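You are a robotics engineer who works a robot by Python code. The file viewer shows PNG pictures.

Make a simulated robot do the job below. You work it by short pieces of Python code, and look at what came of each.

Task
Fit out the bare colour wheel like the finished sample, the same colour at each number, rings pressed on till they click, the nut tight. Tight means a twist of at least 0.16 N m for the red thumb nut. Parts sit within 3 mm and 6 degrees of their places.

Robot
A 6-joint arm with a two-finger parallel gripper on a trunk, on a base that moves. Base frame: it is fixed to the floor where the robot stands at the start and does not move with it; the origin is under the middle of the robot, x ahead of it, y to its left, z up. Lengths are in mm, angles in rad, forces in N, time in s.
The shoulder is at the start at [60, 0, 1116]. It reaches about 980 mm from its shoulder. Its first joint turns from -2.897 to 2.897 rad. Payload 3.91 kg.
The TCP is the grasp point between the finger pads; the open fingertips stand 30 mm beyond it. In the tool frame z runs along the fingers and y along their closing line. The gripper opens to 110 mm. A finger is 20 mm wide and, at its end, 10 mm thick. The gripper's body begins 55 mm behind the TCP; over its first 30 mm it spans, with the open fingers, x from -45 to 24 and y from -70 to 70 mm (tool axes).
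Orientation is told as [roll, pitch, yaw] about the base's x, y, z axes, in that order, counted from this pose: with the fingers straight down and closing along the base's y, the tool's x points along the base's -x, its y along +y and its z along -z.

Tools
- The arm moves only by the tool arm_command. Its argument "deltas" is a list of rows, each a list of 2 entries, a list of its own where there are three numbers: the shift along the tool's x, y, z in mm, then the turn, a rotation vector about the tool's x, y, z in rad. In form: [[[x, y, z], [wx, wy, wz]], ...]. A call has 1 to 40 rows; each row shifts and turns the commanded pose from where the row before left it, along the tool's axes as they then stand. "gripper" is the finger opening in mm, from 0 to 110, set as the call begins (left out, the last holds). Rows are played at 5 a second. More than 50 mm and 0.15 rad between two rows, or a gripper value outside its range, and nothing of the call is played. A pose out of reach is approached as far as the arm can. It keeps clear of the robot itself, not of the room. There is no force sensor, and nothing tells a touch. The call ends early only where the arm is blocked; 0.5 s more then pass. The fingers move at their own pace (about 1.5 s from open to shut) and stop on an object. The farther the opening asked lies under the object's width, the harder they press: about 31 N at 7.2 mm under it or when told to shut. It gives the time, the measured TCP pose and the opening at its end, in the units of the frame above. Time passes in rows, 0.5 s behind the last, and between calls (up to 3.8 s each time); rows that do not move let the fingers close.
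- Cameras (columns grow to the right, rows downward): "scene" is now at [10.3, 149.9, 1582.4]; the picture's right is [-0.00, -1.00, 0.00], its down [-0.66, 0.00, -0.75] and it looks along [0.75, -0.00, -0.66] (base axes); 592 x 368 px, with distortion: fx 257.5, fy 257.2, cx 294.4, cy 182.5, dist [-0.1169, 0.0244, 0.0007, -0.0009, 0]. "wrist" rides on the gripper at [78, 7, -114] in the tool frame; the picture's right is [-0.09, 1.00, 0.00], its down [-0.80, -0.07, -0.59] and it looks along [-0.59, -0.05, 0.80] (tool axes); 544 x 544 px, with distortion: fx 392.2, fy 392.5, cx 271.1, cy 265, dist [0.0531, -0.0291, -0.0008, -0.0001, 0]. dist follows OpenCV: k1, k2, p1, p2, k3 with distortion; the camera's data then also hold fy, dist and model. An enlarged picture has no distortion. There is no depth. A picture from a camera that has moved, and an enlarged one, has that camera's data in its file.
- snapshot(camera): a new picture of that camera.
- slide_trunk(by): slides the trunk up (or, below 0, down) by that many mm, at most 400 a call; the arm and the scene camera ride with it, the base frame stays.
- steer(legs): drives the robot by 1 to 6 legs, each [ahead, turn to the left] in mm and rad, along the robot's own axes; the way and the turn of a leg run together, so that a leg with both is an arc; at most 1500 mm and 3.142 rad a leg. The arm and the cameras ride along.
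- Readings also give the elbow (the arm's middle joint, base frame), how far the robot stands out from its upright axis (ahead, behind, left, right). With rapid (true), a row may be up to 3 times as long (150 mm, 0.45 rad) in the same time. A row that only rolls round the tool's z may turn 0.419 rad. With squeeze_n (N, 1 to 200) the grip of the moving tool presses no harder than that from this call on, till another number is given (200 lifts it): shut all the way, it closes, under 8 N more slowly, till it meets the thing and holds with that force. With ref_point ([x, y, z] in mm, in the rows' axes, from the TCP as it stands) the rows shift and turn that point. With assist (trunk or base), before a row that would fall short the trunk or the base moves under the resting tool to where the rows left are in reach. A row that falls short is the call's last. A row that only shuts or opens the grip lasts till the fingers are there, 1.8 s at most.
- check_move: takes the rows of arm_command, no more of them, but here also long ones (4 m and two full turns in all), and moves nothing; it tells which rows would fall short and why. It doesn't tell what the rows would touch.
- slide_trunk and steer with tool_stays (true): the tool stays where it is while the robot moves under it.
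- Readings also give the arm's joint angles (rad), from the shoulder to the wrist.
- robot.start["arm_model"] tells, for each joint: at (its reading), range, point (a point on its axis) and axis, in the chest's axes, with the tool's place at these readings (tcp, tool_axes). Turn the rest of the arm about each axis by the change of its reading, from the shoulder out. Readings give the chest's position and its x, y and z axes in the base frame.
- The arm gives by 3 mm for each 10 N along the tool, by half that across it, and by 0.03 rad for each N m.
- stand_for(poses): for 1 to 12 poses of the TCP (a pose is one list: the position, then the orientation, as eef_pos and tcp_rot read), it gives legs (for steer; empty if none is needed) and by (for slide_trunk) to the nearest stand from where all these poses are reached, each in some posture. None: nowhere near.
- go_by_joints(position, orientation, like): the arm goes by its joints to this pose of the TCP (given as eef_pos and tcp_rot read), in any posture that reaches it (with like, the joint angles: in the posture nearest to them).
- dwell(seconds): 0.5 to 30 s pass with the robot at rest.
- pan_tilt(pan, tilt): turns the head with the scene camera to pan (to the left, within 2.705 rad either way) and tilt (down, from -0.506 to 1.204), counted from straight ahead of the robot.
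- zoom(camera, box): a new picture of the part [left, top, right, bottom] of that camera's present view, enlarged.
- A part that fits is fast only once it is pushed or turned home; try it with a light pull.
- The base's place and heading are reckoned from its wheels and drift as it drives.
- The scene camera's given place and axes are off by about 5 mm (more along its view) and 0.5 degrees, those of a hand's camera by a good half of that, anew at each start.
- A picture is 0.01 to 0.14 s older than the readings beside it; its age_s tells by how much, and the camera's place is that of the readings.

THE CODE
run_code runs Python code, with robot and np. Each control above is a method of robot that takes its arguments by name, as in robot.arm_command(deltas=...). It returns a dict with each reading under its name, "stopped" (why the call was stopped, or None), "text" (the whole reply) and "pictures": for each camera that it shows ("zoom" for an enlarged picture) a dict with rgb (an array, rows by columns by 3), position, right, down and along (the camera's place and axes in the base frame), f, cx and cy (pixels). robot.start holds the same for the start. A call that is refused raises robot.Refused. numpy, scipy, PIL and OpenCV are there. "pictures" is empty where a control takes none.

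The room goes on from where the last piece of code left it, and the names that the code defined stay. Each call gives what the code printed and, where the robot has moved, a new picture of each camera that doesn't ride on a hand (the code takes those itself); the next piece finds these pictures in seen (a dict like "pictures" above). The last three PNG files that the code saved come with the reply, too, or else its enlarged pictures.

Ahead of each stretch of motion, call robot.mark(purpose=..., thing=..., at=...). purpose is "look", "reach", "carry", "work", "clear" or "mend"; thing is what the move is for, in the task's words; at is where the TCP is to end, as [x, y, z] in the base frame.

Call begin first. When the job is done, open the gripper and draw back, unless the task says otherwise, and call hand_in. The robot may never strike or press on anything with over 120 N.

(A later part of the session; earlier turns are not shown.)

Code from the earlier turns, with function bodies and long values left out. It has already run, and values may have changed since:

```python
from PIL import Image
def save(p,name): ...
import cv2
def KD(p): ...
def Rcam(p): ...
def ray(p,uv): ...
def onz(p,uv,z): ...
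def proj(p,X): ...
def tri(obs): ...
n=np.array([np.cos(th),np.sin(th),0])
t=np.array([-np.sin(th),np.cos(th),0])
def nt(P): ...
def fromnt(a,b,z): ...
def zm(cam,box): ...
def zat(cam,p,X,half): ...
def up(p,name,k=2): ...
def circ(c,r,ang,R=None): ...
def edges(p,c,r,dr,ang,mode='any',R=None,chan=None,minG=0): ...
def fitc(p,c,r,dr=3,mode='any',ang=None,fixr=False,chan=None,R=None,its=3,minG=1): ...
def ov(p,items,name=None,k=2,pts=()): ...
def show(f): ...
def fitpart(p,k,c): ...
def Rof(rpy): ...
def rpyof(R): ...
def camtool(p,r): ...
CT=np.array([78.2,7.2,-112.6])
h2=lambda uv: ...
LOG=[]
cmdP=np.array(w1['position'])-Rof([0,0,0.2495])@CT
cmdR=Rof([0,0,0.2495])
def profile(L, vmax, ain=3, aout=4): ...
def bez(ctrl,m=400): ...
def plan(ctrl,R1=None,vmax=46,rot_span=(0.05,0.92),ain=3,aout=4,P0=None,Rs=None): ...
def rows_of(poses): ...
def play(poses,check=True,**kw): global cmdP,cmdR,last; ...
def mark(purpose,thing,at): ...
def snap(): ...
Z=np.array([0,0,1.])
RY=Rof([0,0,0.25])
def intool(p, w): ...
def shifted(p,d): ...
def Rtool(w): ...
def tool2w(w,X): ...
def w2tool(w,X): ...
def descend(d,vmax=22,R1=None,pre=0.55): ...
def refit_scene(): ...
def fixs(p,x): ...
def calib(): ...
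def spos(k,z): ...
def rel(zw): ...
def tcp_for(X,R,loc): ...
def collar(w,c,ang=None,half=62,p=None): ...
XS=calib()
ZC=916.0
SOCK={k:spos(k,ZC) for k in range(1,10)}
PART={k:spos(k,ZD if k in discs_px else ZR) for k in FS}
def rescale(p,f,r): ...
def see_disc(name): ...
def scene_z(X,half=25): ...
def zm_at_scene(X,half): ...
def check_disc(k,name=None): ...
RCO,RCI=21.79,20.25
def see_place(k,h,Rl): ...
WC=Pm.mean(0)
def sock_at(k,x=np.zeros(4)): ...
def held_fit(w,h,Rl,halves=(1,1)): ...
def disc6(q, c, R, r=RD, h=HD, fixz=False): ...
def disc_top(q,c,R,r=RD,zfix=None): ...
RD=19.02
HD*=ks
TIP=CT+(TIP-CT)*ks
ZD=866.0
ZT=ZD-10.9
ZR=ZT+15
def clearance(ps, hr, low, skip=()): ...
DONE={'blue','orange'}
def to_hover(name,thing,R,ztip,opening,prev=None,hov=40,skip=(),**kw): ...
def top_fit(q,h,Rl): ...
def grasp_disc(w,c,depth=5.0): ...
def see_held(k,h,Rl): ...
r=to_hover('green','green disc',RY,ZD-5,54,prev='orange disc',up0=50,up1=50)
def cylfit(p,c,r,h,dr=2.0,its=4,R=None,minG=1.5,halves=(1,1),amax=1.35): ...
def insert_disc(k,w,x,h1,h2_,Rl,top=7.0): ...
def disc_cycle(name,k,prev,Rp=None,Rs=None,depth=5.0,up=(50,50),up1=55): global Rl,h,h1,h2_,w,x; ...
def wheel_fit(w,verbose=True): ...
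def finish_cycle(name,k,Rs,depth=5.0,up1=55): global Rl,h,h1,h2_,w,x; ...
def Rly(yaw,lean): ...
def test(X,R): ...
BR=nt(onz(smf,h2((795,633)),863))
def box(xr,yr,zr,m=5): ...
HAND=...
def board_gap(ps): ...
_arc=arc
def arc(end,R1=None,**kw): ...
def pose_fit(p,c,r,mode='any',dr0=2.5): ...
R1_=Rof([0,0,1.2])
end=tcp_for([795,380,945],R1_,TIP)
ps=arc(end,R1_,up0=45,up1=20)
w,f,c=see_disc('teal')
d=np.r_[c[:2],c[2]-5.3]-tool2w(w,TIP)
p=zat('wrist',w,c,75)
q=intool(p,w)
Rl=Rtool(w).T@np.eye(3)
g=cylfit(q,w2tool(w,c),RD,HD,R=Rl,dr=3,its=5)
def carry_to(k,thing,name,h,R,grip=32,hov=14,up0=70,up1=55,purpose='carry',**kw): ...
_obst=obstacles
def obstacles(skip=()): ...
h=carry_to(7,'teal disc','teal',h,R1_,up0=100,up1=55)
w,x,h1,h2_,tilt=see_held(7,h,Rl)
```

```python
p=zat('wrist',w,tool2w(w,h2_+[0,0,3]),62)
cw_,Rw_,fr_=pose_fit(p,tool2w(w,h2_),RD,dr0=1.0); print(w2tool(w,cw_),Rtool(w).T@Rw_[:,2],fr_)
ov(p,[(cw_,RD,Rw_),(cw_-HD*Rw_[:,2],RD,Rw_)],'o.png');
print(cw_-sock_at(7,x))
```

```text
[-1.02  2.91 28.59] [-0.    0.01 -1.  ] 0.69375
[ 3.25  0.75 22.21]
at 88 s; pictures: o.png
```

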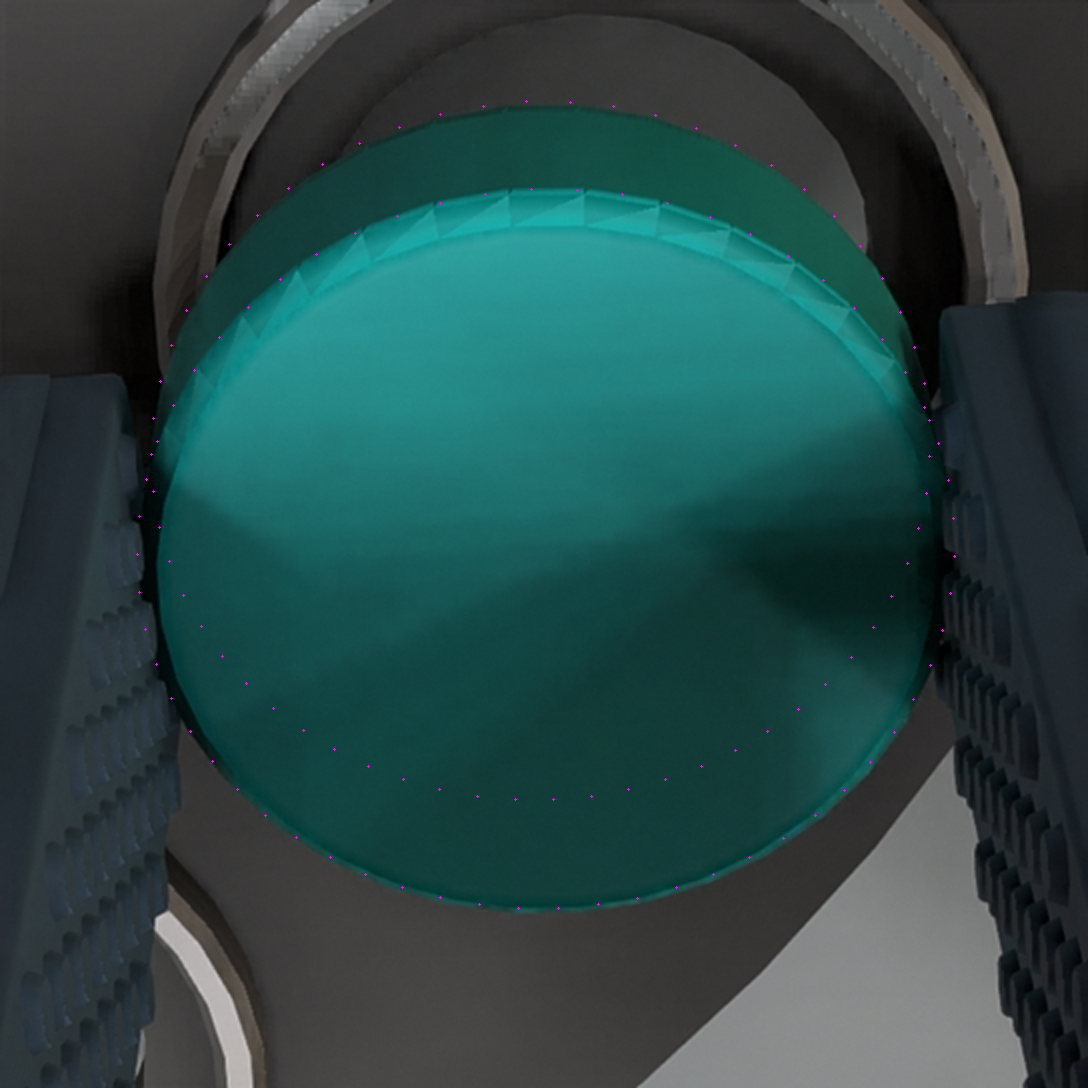

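```python
mark('carry','teal disc',cmdP-15*Z)
print(insert_disc(7,w,x,h1,h2_,Rl))
```

```text
insert [ -3.29  -0.87 -15.05]
t=89.4 rows=4 pos=[580.4 561.8 950.9] err=[-0.21 -0.84  0.51] rerr(mrad)=[-1.13  2.59 -5.  ] w=36.3 
wheel shift [-3.86 -0.16 -1.71] turn -0.3 mrad rms 0.045 {6: 123, 7: 24, 8: 107, 9: 152}
c [-1.11  2.92 28.55] tilt deg -0.60 [0.025, 0.034]
disc - socket [-0.16  0.67  7.95] tilt 0.6
True
at 89 s; pictures: scene, o.png
```

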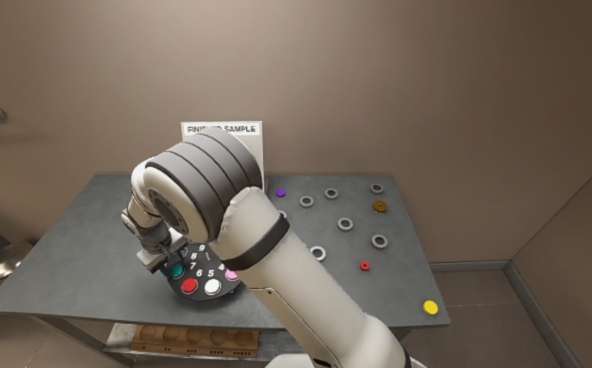

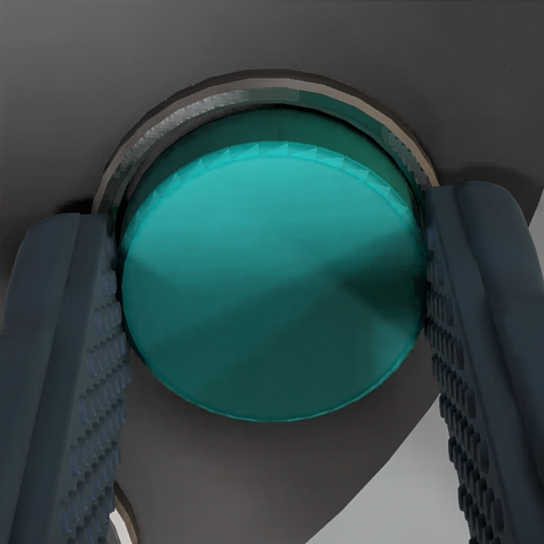

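```python
dl=TIP-np.array([0,0,30.]); sh=RY@dl; print(dl,sh)
CT=CT-dl; TIP=np.array([0,0,30.]); WC=WC-sh+np.array([-0.3,-0.4,0]); XS[:3]-=sh-np.array([-0.3,-0.4,0])
ZC=ZC-sh[2]; ZD=ZD-sh[2]; ZT=ZT-sh[2]; ZR=ZR-sh[2]
for k in PART: PART[k]=PART[k]-sh
for k in SOCK: SOCK[k]=sock_at(k)
BR=BR-nt(sh); CORR=np.zeros(3)
def snap():
    global CORR
    w=dict(robot.snapshot(camera='wrist')['pictures']['wrist']); CORR=Rtool(w)@dl
    w['position']=np.array(w['position'])-CORR
    if LOG: LOG[-1]['cam']=(np.array(w['position']),Rcam(w))
    return w
def zm(cam,box):
    p=dict(robot.zoom(camera=cam,box=[float(b) for b in box])['pictures']['zoom'])
    if cam=='wrist': p['position']=np.array(p['position'])-CORR
    return p
w=snap(); print(wheel_fit(w)); print(tool2w(w,[0,0,0])-cmdP,ZC,ZD,ZT,WC)
Ry_=Rof([0,0,0.1])
to_hover('yellow','yellow disc',Ry_,ZD-5,54,prev='teal disc',up0=70,up1=50)
w,f,c=see_disc('yellow')
for k in (6,7): check_disc(k)
up(scene_z(WC,60),'o2.png')
```

```text
[-1.29  2.91  3.76] [ 0.53  3.14 -3.76]
wheel shift [-0.81  1.11 -1.7 ] turn -0.4 mrad rms 0.047 {6: 133, 7: 27, 8: 107, 9: 152}
(array([-0.81,  1.11, -1.7 , -0.  ]), 419)
[-0.62  1.53  0.39] 919.7620817843866 869.7620817843866 858.8620817843866 [646.04 494.22 919.76]
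gap to sample 167
t=90.2 rows=1 pos=[580.7 561.8 951.1] err=[ 0.09 -0.84  0.71] rerr(mrad)=[-1.13  2.59 -5.  ] w=54.5 
t=94.9 rows=21 pos=[ 673.8 -148.5  937.3] err=[-0.83  0.06  2.54] rerr(mrad)=[ 5.87  1.59 -0.  ] w=54.5 
yellow c=[ 674.71 -146.76  869.76] r=19.07 rms=0.06 frac=0.97 scaled [ 674.48 -146.78  870.29]
socket 6 c=[552.8  504.19 925.76] r=19.00 rms=0.08 frac=0.91 top z if centred 925.9, side 0.42
socket 7 c=[580.81 562.29 925.76] r=19.07 rms=0.07 frac=0.92 top z if centred 925.9, side 0.06
at 95 s; pictures: scene, o.png, o2.png
```

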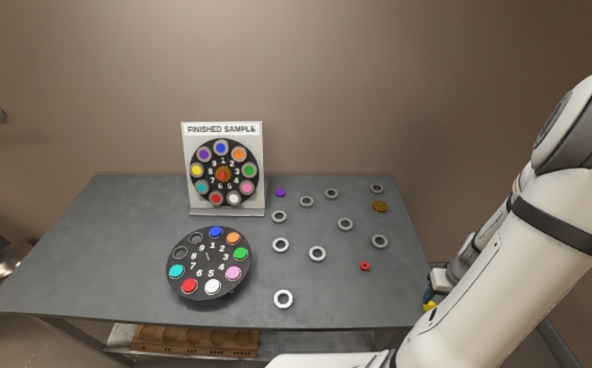

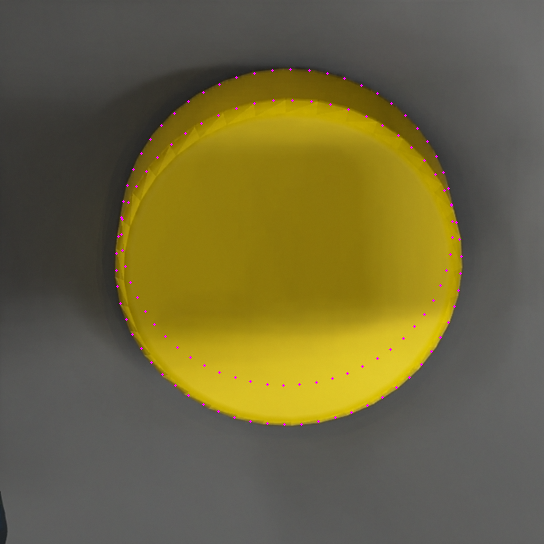

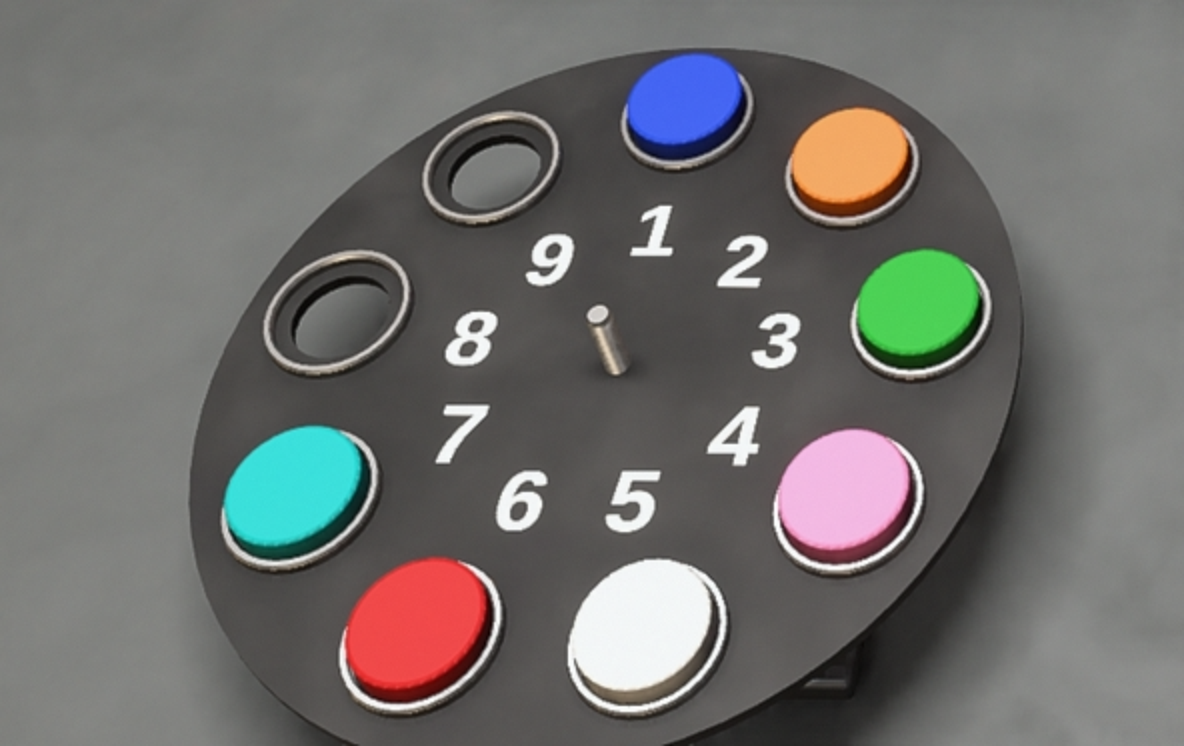

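```python
h,Rl=grasp_disc(w,c,5.9)
assert abs(h[0]-TIP[0])<3 and abs(h[1]-TIP[1])<3 and 4<TIP[2]-h[2]<7.0
h=carry_to(8,'yellow disc','yellow',h,Rof([0,0,0.6]),up0=70,up1=60,via=n*230,vmax=42)
w,x,h1,h2_,tilt=see_held(8,h,Rl)
assert tilt<1.5 and np.linalg.norm(h1-h2_)<1.5
print(insert_disc(8,w,x,h1,h2_,Rl))
```

```text
descend [  1.59   0.71 -43.03]
t=96.0 rows=4 pos=[ 675.9 -147.4  893.5] err=[-0.32  0.45  1.77] rerr(mrad)=[ 5.87  1.59 -0.  ] w=54.5 
in tool c=[ 0.52  0.42 23.65] r=18.97 rms=0.03 frac=0.97 [ 0.29  0.41 -5.95]
clearance 8.5 gap 158 0
t=97.1 rows=1 pos=[ 676.  -148.2  893.6] err=[-0.22 -0.35  1.87] rerr(mrad)=[ 5.97  0.6  -0.  ] w=36.3 
t=102.2 rows=23 pos=[639.6 588.3 965.3] err=[-0.39 -0.07  0.49] rerr(mrad)=[-1.04 -5.56  1.99] w=36.3 
wheel shift [-1.01 -1.25 -0.61] turn 1.4 mrad rms 0.046 {1: 136, 7: 147, 8: 53, 9: 91}
c [ 0.83  0.04 22.83] tilt deg -0.31 [0.025, 0.031]
outline c=[ 0.09  0.01 24.05] r=19.20 rms=0.05 frac=0.84 [ 0.81  0.05 22.76] top [ 0.83  0.04 22.83] tilt 0.8
insert [  1.43  -0.46 -16.62]
t=103.3 rows=4 pos=[640.9 589.2 949.8] err=[-0.52  1.29  1.61] rerr(mrad)=[-0.52 -2.78  2.  ] w=36.3 
wheel shift [-1.16 -0.94  0.24] turn 1.3 mrad rms 0.063 {1: 130, 7: 145, 8: 48, 9: 89}
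c [ 0.88  0.04 22.71] tilt deg -0.27 [0.024, 0.023]
disc - socket [ 0.38 -0.08  8.46] tilt 0.7
True
at 103 s; pictures: scene, o.png
```

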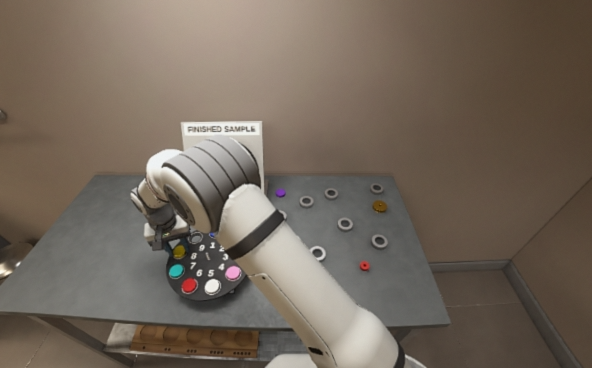

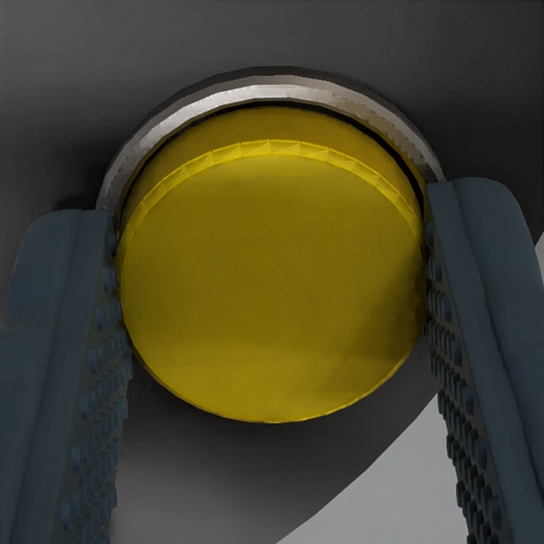

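```python
X=PART['purple']; print(X,nt(X),BR)
for lean in (0,0.1,0.15,0.2,0.25,0.3,0.35):
    out=[]
    for yaw in np.arange(0.2,2.3,0.2):
        R=Rly(yaw,lean); e=tcp_for(np.r_[X[:2],ZD-6],R,TIP)
        out.append(board_gap([(e,R),(e+30*Z,R)]))
    print(lean,np.round(out))
up(zm('scene',[115,150,215,260]),'o.png'); print(cmdP,rpyof(cmdR))
sp_=fixs(zm('scene',[115,150,215,260]),XS)
im=cv2.resize(sp_['rgb'],None,fx=2,fy=2,interpolation=cv2.INTER_CUBIC)
for u,v in proj(sp_,cmdP+HAND[125:]@cmdR.T): cv2.circle(im,(int(2*u),int(2*v)),2,(255,0,255),-1)
Image.fromarray(im).save('o.png')
```

```text
[1014.7   385.92  869.76] [1077.74  130.43  869.76] [995.06 186.2  866.76]
0 [0. 0. 0. 0. 0. 0. 0. 0. 0. 0. 0.]
0.1 [0. 0. 0. 0. 0. 0. 0. 4. 5. 5. 3.]
0.15 [ 0.  0.  0.  0.  0.  0.  0.  9. 17. 17. 14.]
0.2 [ 0.  0.  0.  0.  0.  0.  1. 13. 28. 29. 25.]
0.25 [ 0.  0.  0.  0.  0.  0.  5. 18. 32. 36. 36.]
0.3 [ 0.  0.  0.  0.  0.  0.  9. 22. 37. 41. 41.]
0.35 [ 0.  0.  0.  0.  0.  2. 14. 27. 42. 45. 45.]
[641.42 587.91 948.19] [0.  0.  0.6]
at 103 s; pictures: o.png
```

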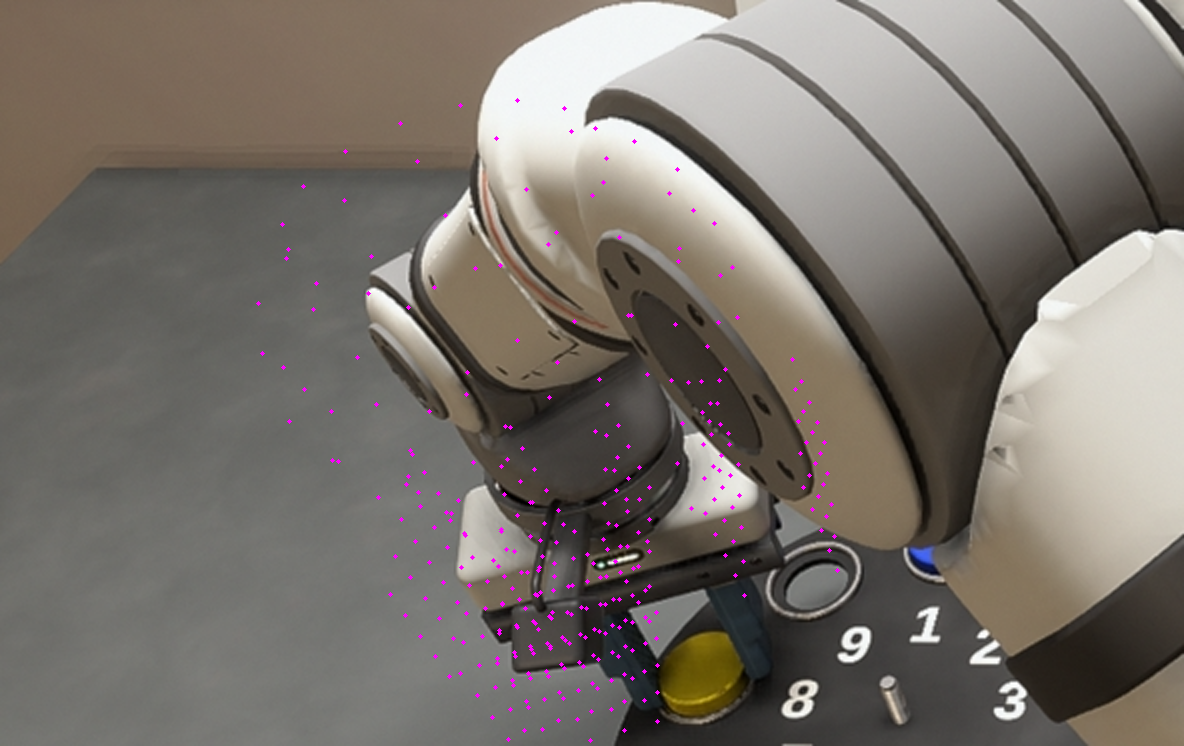

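```python
Rp_=Rly(1.85,0.15); X=PART['purple']
gp=tcp_for(np.r_[X[:2],ZD-6.2],Rp_,TIP); end=gp+40*Z-12*t
ctrl=[cmdP+45*Z,cmdP+85*Z,fromnt(800,60,1030),fromnt(1020,-10,990),end+30*Z-40*t,end]
ps=plan(ctrl,Rp_,rot_span=(0.05,0.8)); print(board_gap(ps),clearance(ps[1:],38,0,(8,'purple')),robot.check_move(deltas=rows_of(ps))['text'])
print(np.array([nt(p) for p,R in ps]).round().T); print([round(board_gap([q])) for q in ps])
assert board_gap(ps)>20
mark('clear','yellow disc',cmdP+30*Z); play([(cmdP,cmdR)],gripper=54)
mark('reach','purple disc',gp); play(ps,gripper=54)
w,f,c=see_disc('purple'); save(w,'o2.png')
up(scene_z(X+90*Z,55),'o3.png')
```

```text
28.75558750450361 6.062491138888618 every row is in reach
[[ 764.  766.  775.  788.  804.  823.  845.  870.  899.  931.  968. 1009. 1049. 1072. 1078. 1078.]
 [ 416.  404.  367.  325.  284.  243.  205.  168.  134.  104.   80.   68.   73.   93.  110.  114.]
 [ 956.  981.  998. 1007. 1011. 1012. 1011. 1009. 1005.  998.  990.  978.  963.  947.  936.  933.]]
[167, 174, 168, 155, 139, 121, 100, 78, 64, 63, 73, 80, 75, 51, 33, 29]
t=104.1 rows=1 pos=[640.6 587.8 948.6] err=[-0.82 -0.11  0.41] rerr(mrad)=[-0.52 -2.78  2.  ] w=53.9 
t=107.7 rows=16 pos=[1018.   370.4  934.7] err=[-0.82  0.43  1.47] rerr(mrad)=[-0.96 -0.28  3.  ] w=53.9 
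purple c=[1013.7   388.06  869.76] r=19.12 rms=0.03 frac=0.92 scaled [1013.84  387.47  870.66]
at 108 s; pictures: scene, o.png, o2.png, o3.png
```

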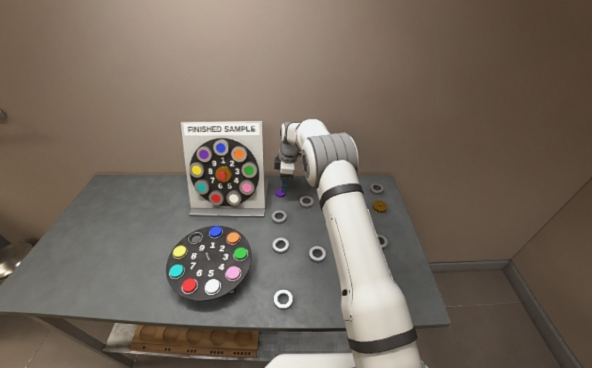

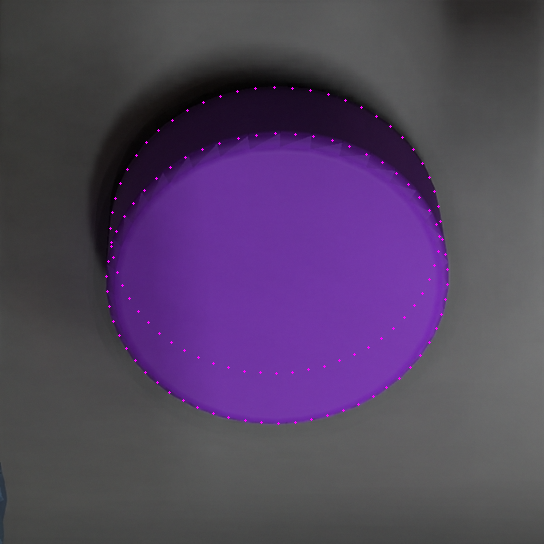

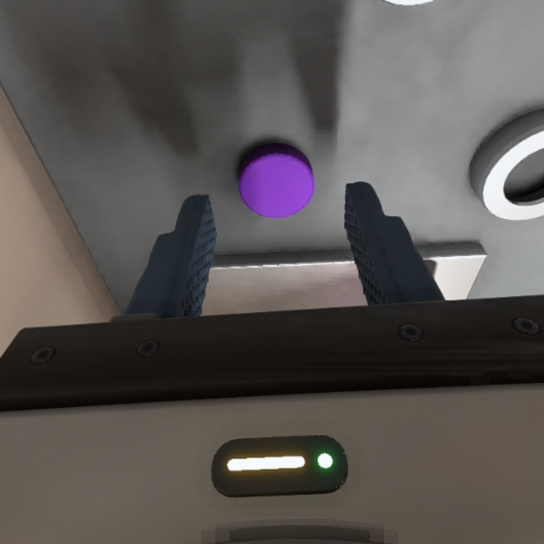

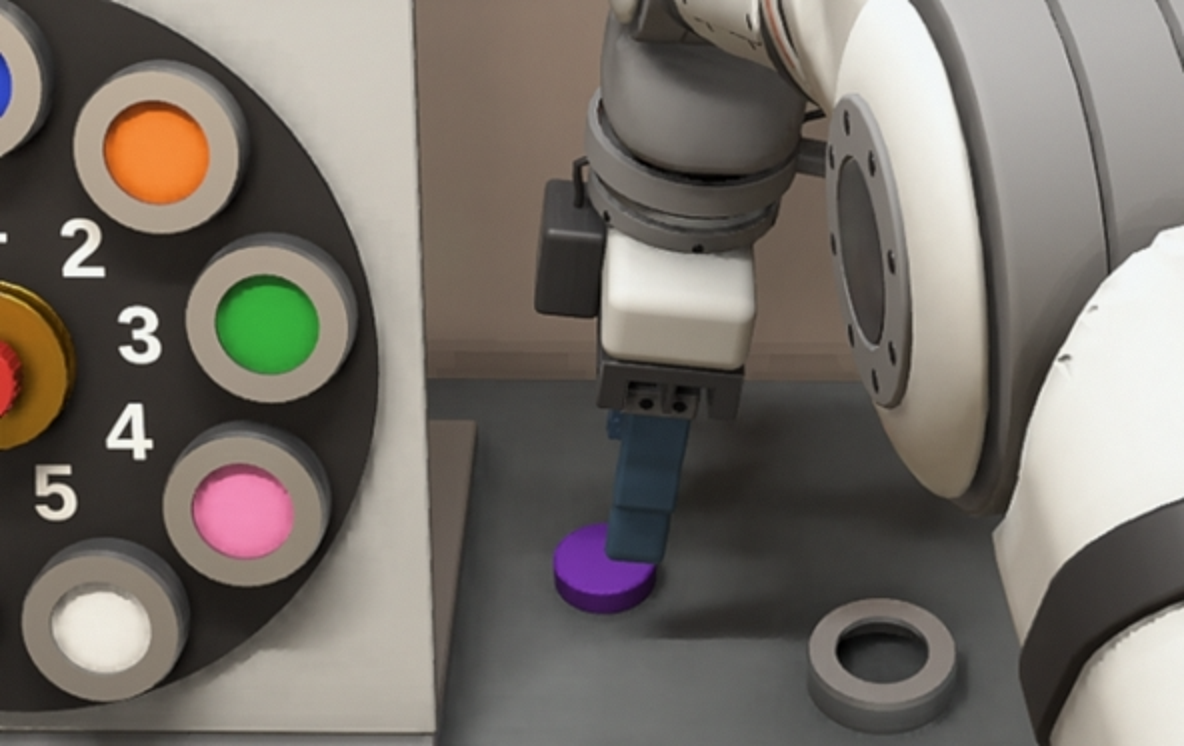

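```python
h,Rl=grasp_disc(w,c,6.0)
assert abs(h[0]-TIP[0])<3 and abs(h[1]-TIP[1])<3 and 4.5<TIP[2]-h[2]<7.5
r=play([(cmdP,cmdR)],gripper=32); assert r['gripper_width']>33.5
w=snap(); h[1]=0; p,g,ha=held_fit(w,h,Rl); hb,Rb=top_fit(g['p'],ha,Rl); print(ha)
DONE.add('purple')
endS=tcp_for(sock_at(9)+21*Z,Rp_,hb)
mid=fromnt(960,70,965)
ps=plan([cmdP+25*Z-10*t,cmdP+50*Z-50*t,mid],vmax=40,aout=2); print(board_gap(ps),clearance(ps,24,8,('purple',)))
mark('carry','purple disc',endS-14*Z); r=play(ps)
w=snap(); p,g,hc=held_fit(w,ha,Rl); hd,Rd=top_fit(g['p'],hc,Rl); print(hc); save(p,'o.png')
```

```text
descend [ -2.32  11.85 -40.48]
Traceback (most recent call last):
  File "code59", line 1, in <module>
    h,Rl=grasp_disc(w,c,6.0)
         ~~~~~~~~~~^^^^^^^^^
  File "code38", line 36, in grasp_disc
    d=np.r_[c[:2],c[2]-depth]-tool2w(w,TIP); print('descend',d); assert np.linalg.norm(d[:2])<8
                                                                        ^^^^^^^^^^^^^^^^^^^^^^^
AssertionError
at 108 s; pictures: none, as the robot has not moved
```

```python
def grasp_disc(w,c,depth=5.0):
    d=np.r_[c[:2],c[2]-depth]-tool2w(w,TIP); print('descend',d); assert np.linalg.norm(d[:2])<15
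    play(descend(d,vmax=18)); w=snap(); p=zat('wrist',w,c,75); q=intool(p,w); Rl=Rtool(w).T@np.eye(3)
    g=cylfit(q,w2tool(w,c),RD,HD,R=Rl,dr=3,its=5); h=rescale(q,g,RD); print('in tool',show(g),h-TIP)
    return h,Rl
h,Rl=grasp_disc(w,c,6.0)
assert abs(h[0]-TIP[0])<3 and abs(h[1]-TIP[1])<3 and 4.5<TIP[2]-h[2]<7.5
r=play([(cmdP,cmdR)],gripper=32); assert r['gripper_width']>33.5
w=snap(); h[1]=0; p,g,ha=held_fit(w,h,Rl); hb,Rb=top_fit(g['p'],ha,Rl); print(ha)
DONE.add('purple')
endS=tcp_for(sock_at(9)+21*Z,Rp_,hb)
mid=fromnt(970,75,970)
ps=plan([cmdP+30*Z-8*t,cmdP+60*Z-45*t,mid],vmax=40,aout=2); print(board_gap(ps),clearance(ps,24,8,('purple',))); assert board_gap(ps)>14
mark('carry','purple disc',endS-14*Z); r=play(ps)
w=snap(); p,g,hc=held_fit(w,ha,Rl); hd,Rd=top_fit(g['p'],hc,Rl); print(hc); save(p,'o.png')
```

```text
descend [ -2.32  11.85 -40.48]
t=109.2 rows=5 pos=[1017.4  381.2  894.6] err=[ 0.91 -0.62  1.86] rerr(mrad)=[0.96 0.28 3.  ] w=53.9 
in tool c=[-0.79  0.33 22.63] r=18.77 rms=0.03 frac=0.96 [-1.86  0.28 -5.52]
t=110.4 rows=1 pos=[1017.   381.2  894.7] err=[ 0.51 -0.62  1.96] rerr(mrad)=[-0.96 -0.28  3.  ] w=35.9 
c [-1.7   0.03 23.28] tilt deg -0.31 [0.029, 0.055]
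[-1.72  0.   23.21]
18.396551741663302 99
t=112.3 rows=7 pos=[922.2 305.7 970.4] err=[-1.26 -0.49  0.4 ] rerr(mrad)=[-0.96 -0.28  3.  ] w=35.9 
c [-1.94 -0.01 23.68] tilt deg -0.62 [0.028, 0.079]
[-1.91 -0.02 23.45]
at 112 s; pictures: scene, o.png
```

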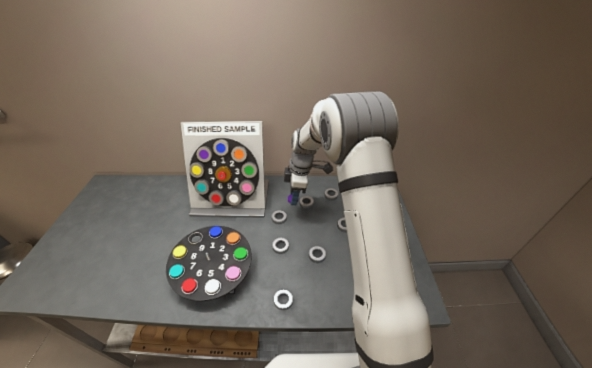

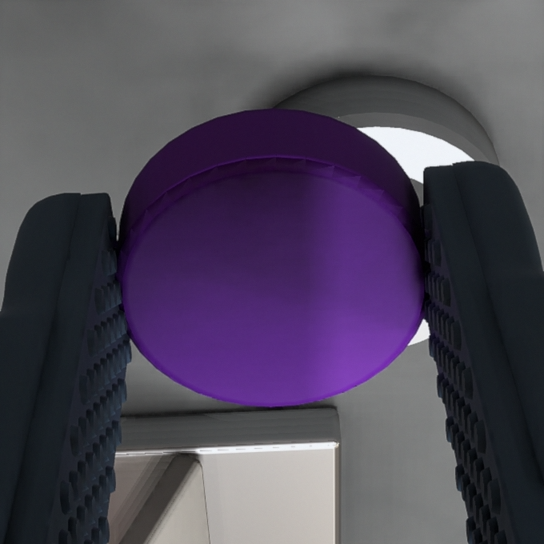

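```python
endS=tcp_for(sock_at(9)+22*Z,Rp_,hc)
ps=plan([fromnt(860,90,1010),fromnt(800,300,1020),endS+40*Z,endS+20*Z,endS],vmax=42,ain=2); cl=clearance(ps,24,5,(9,)); print(board_gap(ps),cl); assert board_gap(ps)>20 and cl>6
r=play(ps); assert r['gripper_width']>33.5
w,x,h1,h2_,tilt=see_held(9,hc,Rl)
assert tilt<1.5 and np.linalg.norm(h1-h2_)<1.5
print(insert_disc(9,w,x,h1,h2_,Rl,top=8.0))
```

```text
60.41587508196386 9.734773355515813
t=115.1 rows=12 pos=[703.4 564.7 965.6] err=[ 0.29 -0.37  0.94] rerr(mrad)=[-0.96 -0.28  3.  ] w=35.9 
wheel shift [-1.79  0.59 -0.58] turn 0.1 mrad rms 0.060 {1: 38, 7: 69, 8: 75, 9: 67}
c [-1.7   0.01 23.41] tilt deg -0.64 [0.041, 0.06]
outline c=[-1.89 -0.01 23.44] r=19.02 rms=0.05 frac=0.93 [-1.89 -0.01 23.45] top [-1.7   0.01 23.41] tilt 0.6
insert [ -0.81  -0.03 -15.7 ]
t=116.2 rows=4 pos=[701.9 563.4 950.6] err=[-0.4  -1.65  1.64] rerr(mrad)=[-0.96 -0.28  3.  ] w=35.9 
wheel shift [-0.45 -0.25 -0.16] turn 1.2 mrad rms 0.062 {1: 53, 7: 62, 8: 63, 9: 14}
c [-2.94 -0.05 24.64] tilt deg 0.51 [0.049, 0.218]
disc - socket [-0.84  0.87  8.07] tilt 0.5
True
at 116 s; pictures: scene, o.png
```

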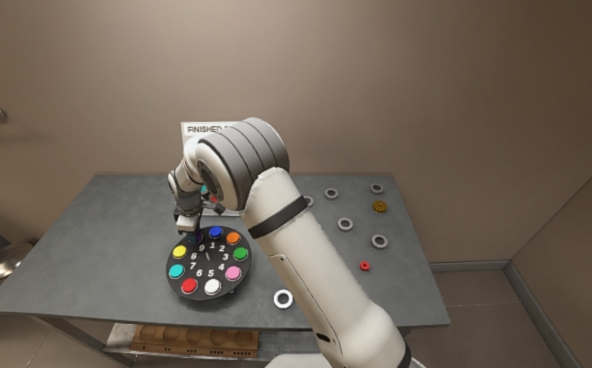

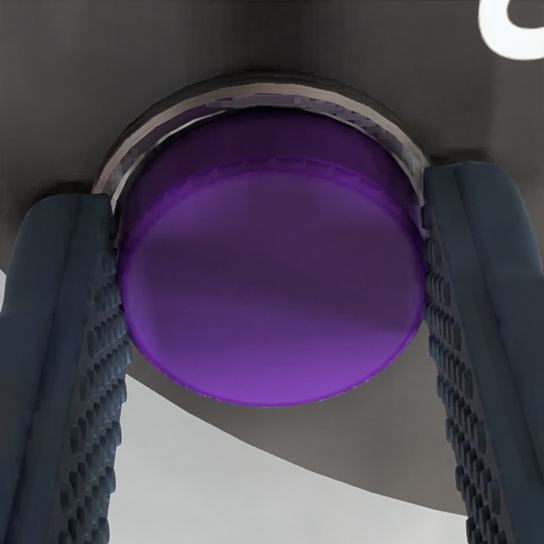

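```python
w=snap(); x,nin=wheel_fit(w)
p,g,hq=held_fit(w,h1,Rl,(1,0)); print(show(g),h1)
print('disc - socket',tool2w(w,(h1+h2_)/2)-sock_at(9,x),'corner over collar',(tool2w(w,[10,0,30])-sock_at(9,x))[2])
p=zat('wrist',w,tool2w(w,h1+[8,0,5]),62)
im=ov(p,[(sock_at(9,x),RCI),(sock_at(9,x),RCO)]); Image.fromarray(np.clip(255*(im/255.)**0.6,0,255).astype(np.uint8)).save('o.png')
up(scene_z(SOCK[9],20),'o2.png')
```

```text
wheel shift [-0.45 -0.25 -0.16] turn 1.2 mrad rms 0.062 {1: 53, 7: 63, 8: 62, 9: 14}
c=[-1.96  0.   23.46] r=19.02 rms=0.07 frac=0.97 [-1.89 -0.01 23.45]
disc - socket [-0.52 -0.4   9.1 ] corner over collar 0.856573983866042
at 116 s; pictures: o.png, o2.png
```

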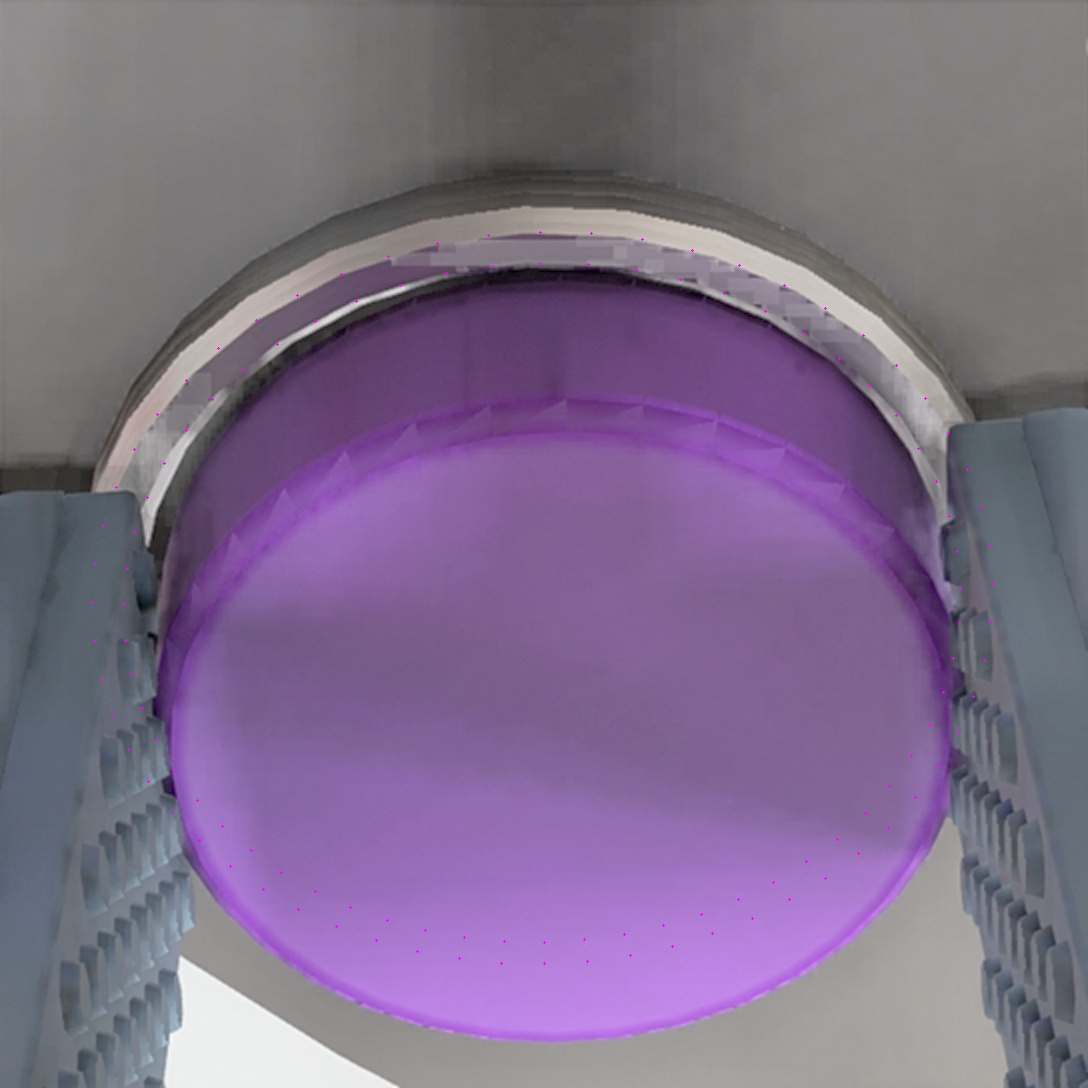

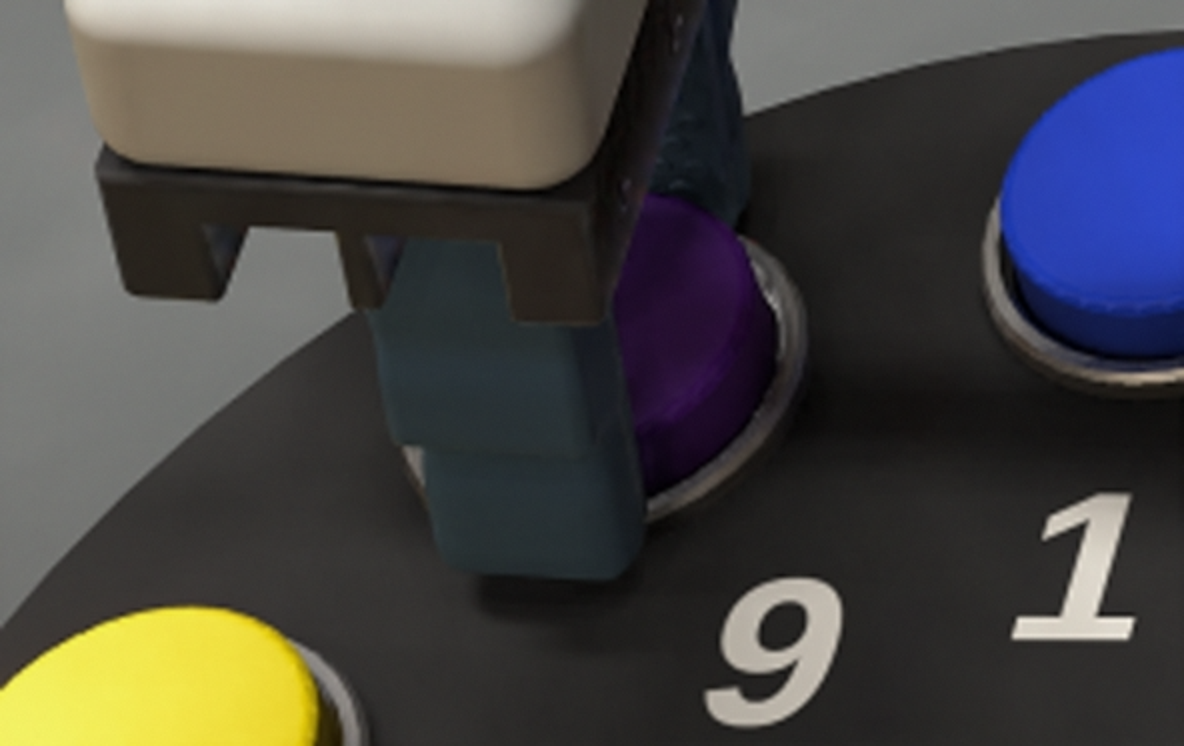

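```python
play([(cmdP+np.array([0.6,0.45,-0.6]),cmdR)])
Rr=Rof([0,0,np.radians(85)])
to_hover('r7','ring for socket 1',Rr,ZT+4,68,prev='purple disc',up0=55,up1=60,hov=45)
w=snap(); p=zat('wrist',w,PART['r7'],80)
fi=fitc(p,PART['r7'],16.7,4,mode='up'); fo=fitc(p,fi['c'],25.8,1.5,mode='down'); print(show(fi),show(fo),ZR,ZT)
up(p,'o.png')
for k in (8,9): check_disc(k)
up(scene_z(WC,60),'o2.png')
```

```text
t=116.6 rows=1 pos=[701.9 563.4 950.6] err=[-1.   -2.1   2.24] rerr(mrad)=[-0.96 -0.28  3.  ] w=35.9 
gap to sample 99
t=117.6 rows=1 pos=[702.7 565.3 949. ] err=[-0.2  -0.2   0.64] rerr(mrad)=[-0.96 -0.28  3.  ] w=67.9 
t=120.1 rows=10 pos=[771.8 315.  937.8] err=[-1.77  0.04 -0.06] rerr(mrad)=[ 1.91 -1.17  0.47] w=67.9 
c=[776.24 316.76 873.86] r=16.92 rms=0.02 frac=1.00 c=[776.23 316.77 873.86] r=26.07 rms=0.03 frac=1.00 873.8620817843866 858.8620817843866
socket 8 c=[640.59 588.54 925.76] r=19.06 rms=0.07 frac=0.98 top z if centred 926.7, side 0.48
socket 9 c=[702.08 570.53 925.76] r=18.99 rms=0.09 frac=0.92 top z if centred 926.3, side 0.15
at 120 s; pictures: scene, o.png, o2.png
```

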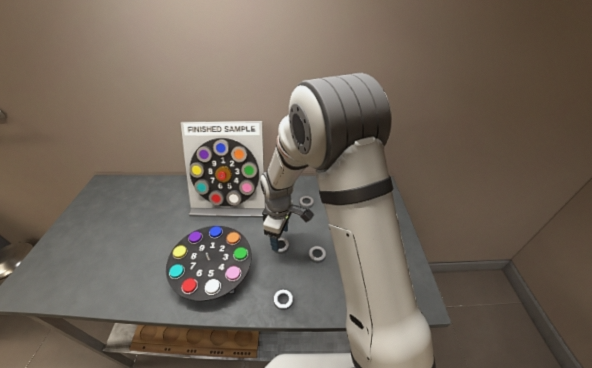

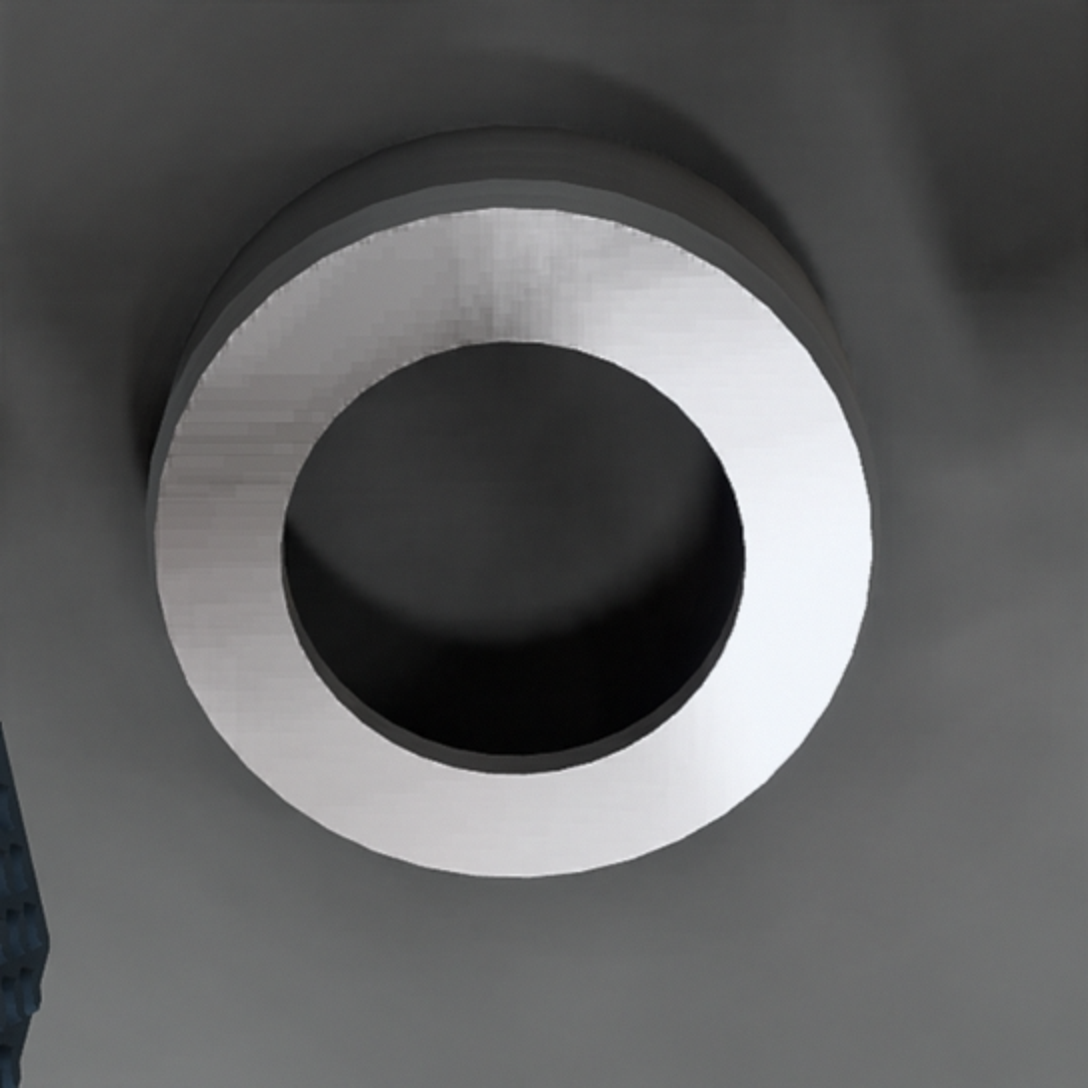

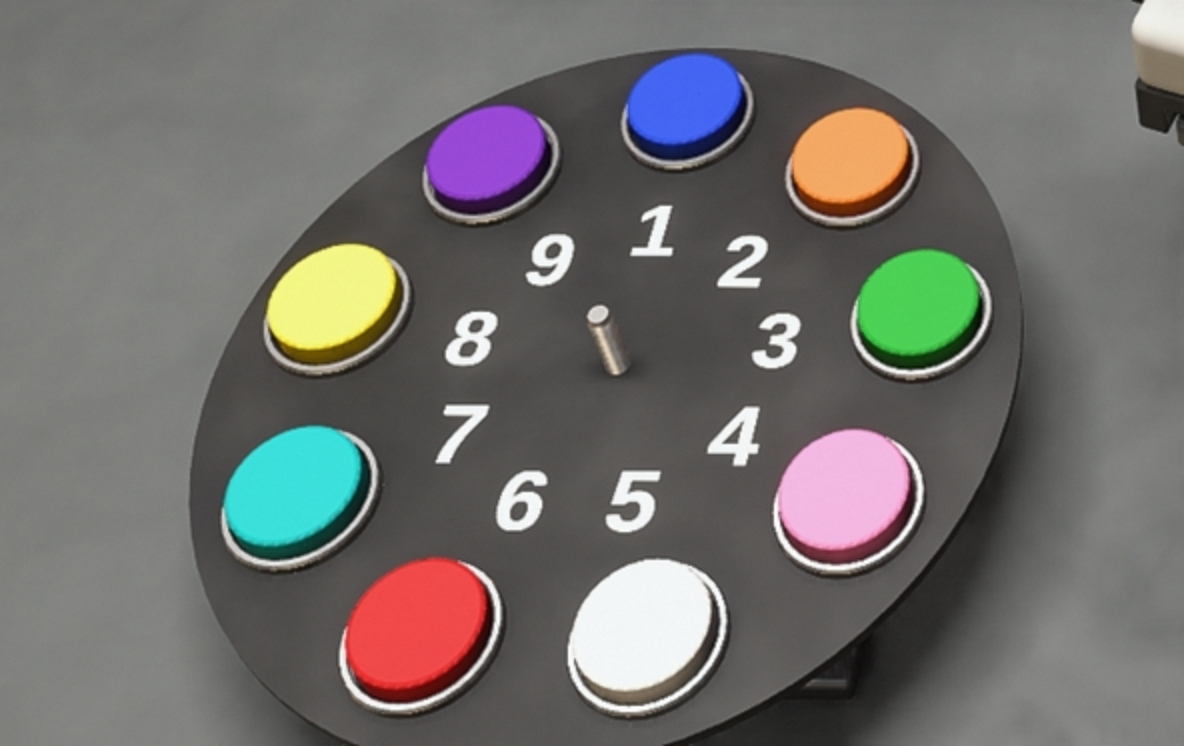

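```python
o=np.array(p['position']); c0=(fi['c']+fo['c'])/2
v=o-c0; a0=np.arctan2(v[1],v[0]); an=a0+np.linspace(-1.3,1.3,70)
for hh in (2,3,14,15,16,17):
    g=fitc(p,c0-hh*Z,27,0.9 if hh<5 else 1.2,ang=an,mode='any',minG=0.4,its=2); print(hh,g['c']-c0,'%.2f %.2f %.2f'%(g['r'],g['rms'],g['frac']))
for hh in (2,3,4):
    g=fitc(p,c0-hh*Z,16.9,0.7,ang=an+np.pi,mode='up',minG=0.4,its=2); print('lip',hh,g['c']-c0,'%.2f %.2f %.2f'%(g['r'],g['rms'],g['frac']))
for k in ('r9','r8','r4'):
    ps_=scene_z(PART[k],32); a=fitc(ps_,PART[k]*[1,1,0]+(ZT+16)*Z,16.7,4,mode='up'); b=fitc(ps_,a['c'],25.9,1.5,mode='down'); print(k,show(a),show(b),(a['r']+b['r'])/2)
rs=[]
for k in (5,6,7): 
    ps_=scene_z(SOCK[k],32); rs.append(fitc(ps_,sock_at(k)+7*Z,19,2)['r'])
print(rs,(fi['r']+fo['r'])/2,o[2]-c0[2])
```

```text
2 [-0.07 -0.39 -2.  ] 26.97 0.04 0.94
3 [ 0.01  0.05 -3.  ] 27.12 0.04 0.94
14 [ -0.09  -0.87 -14.  ] 26.68 0.09 0.86
15 [ -0.03  -0.5  -15.  ] 26.78 0.09 0.87
16 [  0.02  -0.14 -16.  ] 26.86 0.09 0.89
17 [  0.15   0.37 -17.  ] 27.09 0.09 0.86
lip 2 [-0.29 -1.48 -2.  ] 17.80 0.13 0.79
lip 3 [-0.03 -0.23 -3.  ] 17.09 0.03 0.80
lip 4 [ 0.06  0.26 -4.  ] 17.14 0.03 0.83
r9 c=[605.57 256.94 874.86] r=16.74 rms=0.03 frac=1.00 c=[605.56 256.93 874.86] r=25.88 rms=0.04 frac=1.00 21.307437567632338
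r8 c=[774.05 193.06 874.86] r=16.73 rms=0.06 frac=1.00 c=[774.05 193.06 874.86] r=25.82 rms=0.04 frac=1.00 21.277360263216494
r4 c=[892.05 355.14 874.86] r=17.55 rms=0.16 frac=0.19 c=[892.88 355.17 874.86] r=26.45 rms=0.15 frac=0.13 22.000229887284878
[np.float64(19.02093905631845), np.float64(18.96763655087849), np.float64(19.02108418384365)] 21.493580357199512 181.70038308661856
at 120 s; pictures: 431_zoom.png, 432_zoom.png, 433_zoom.png
```

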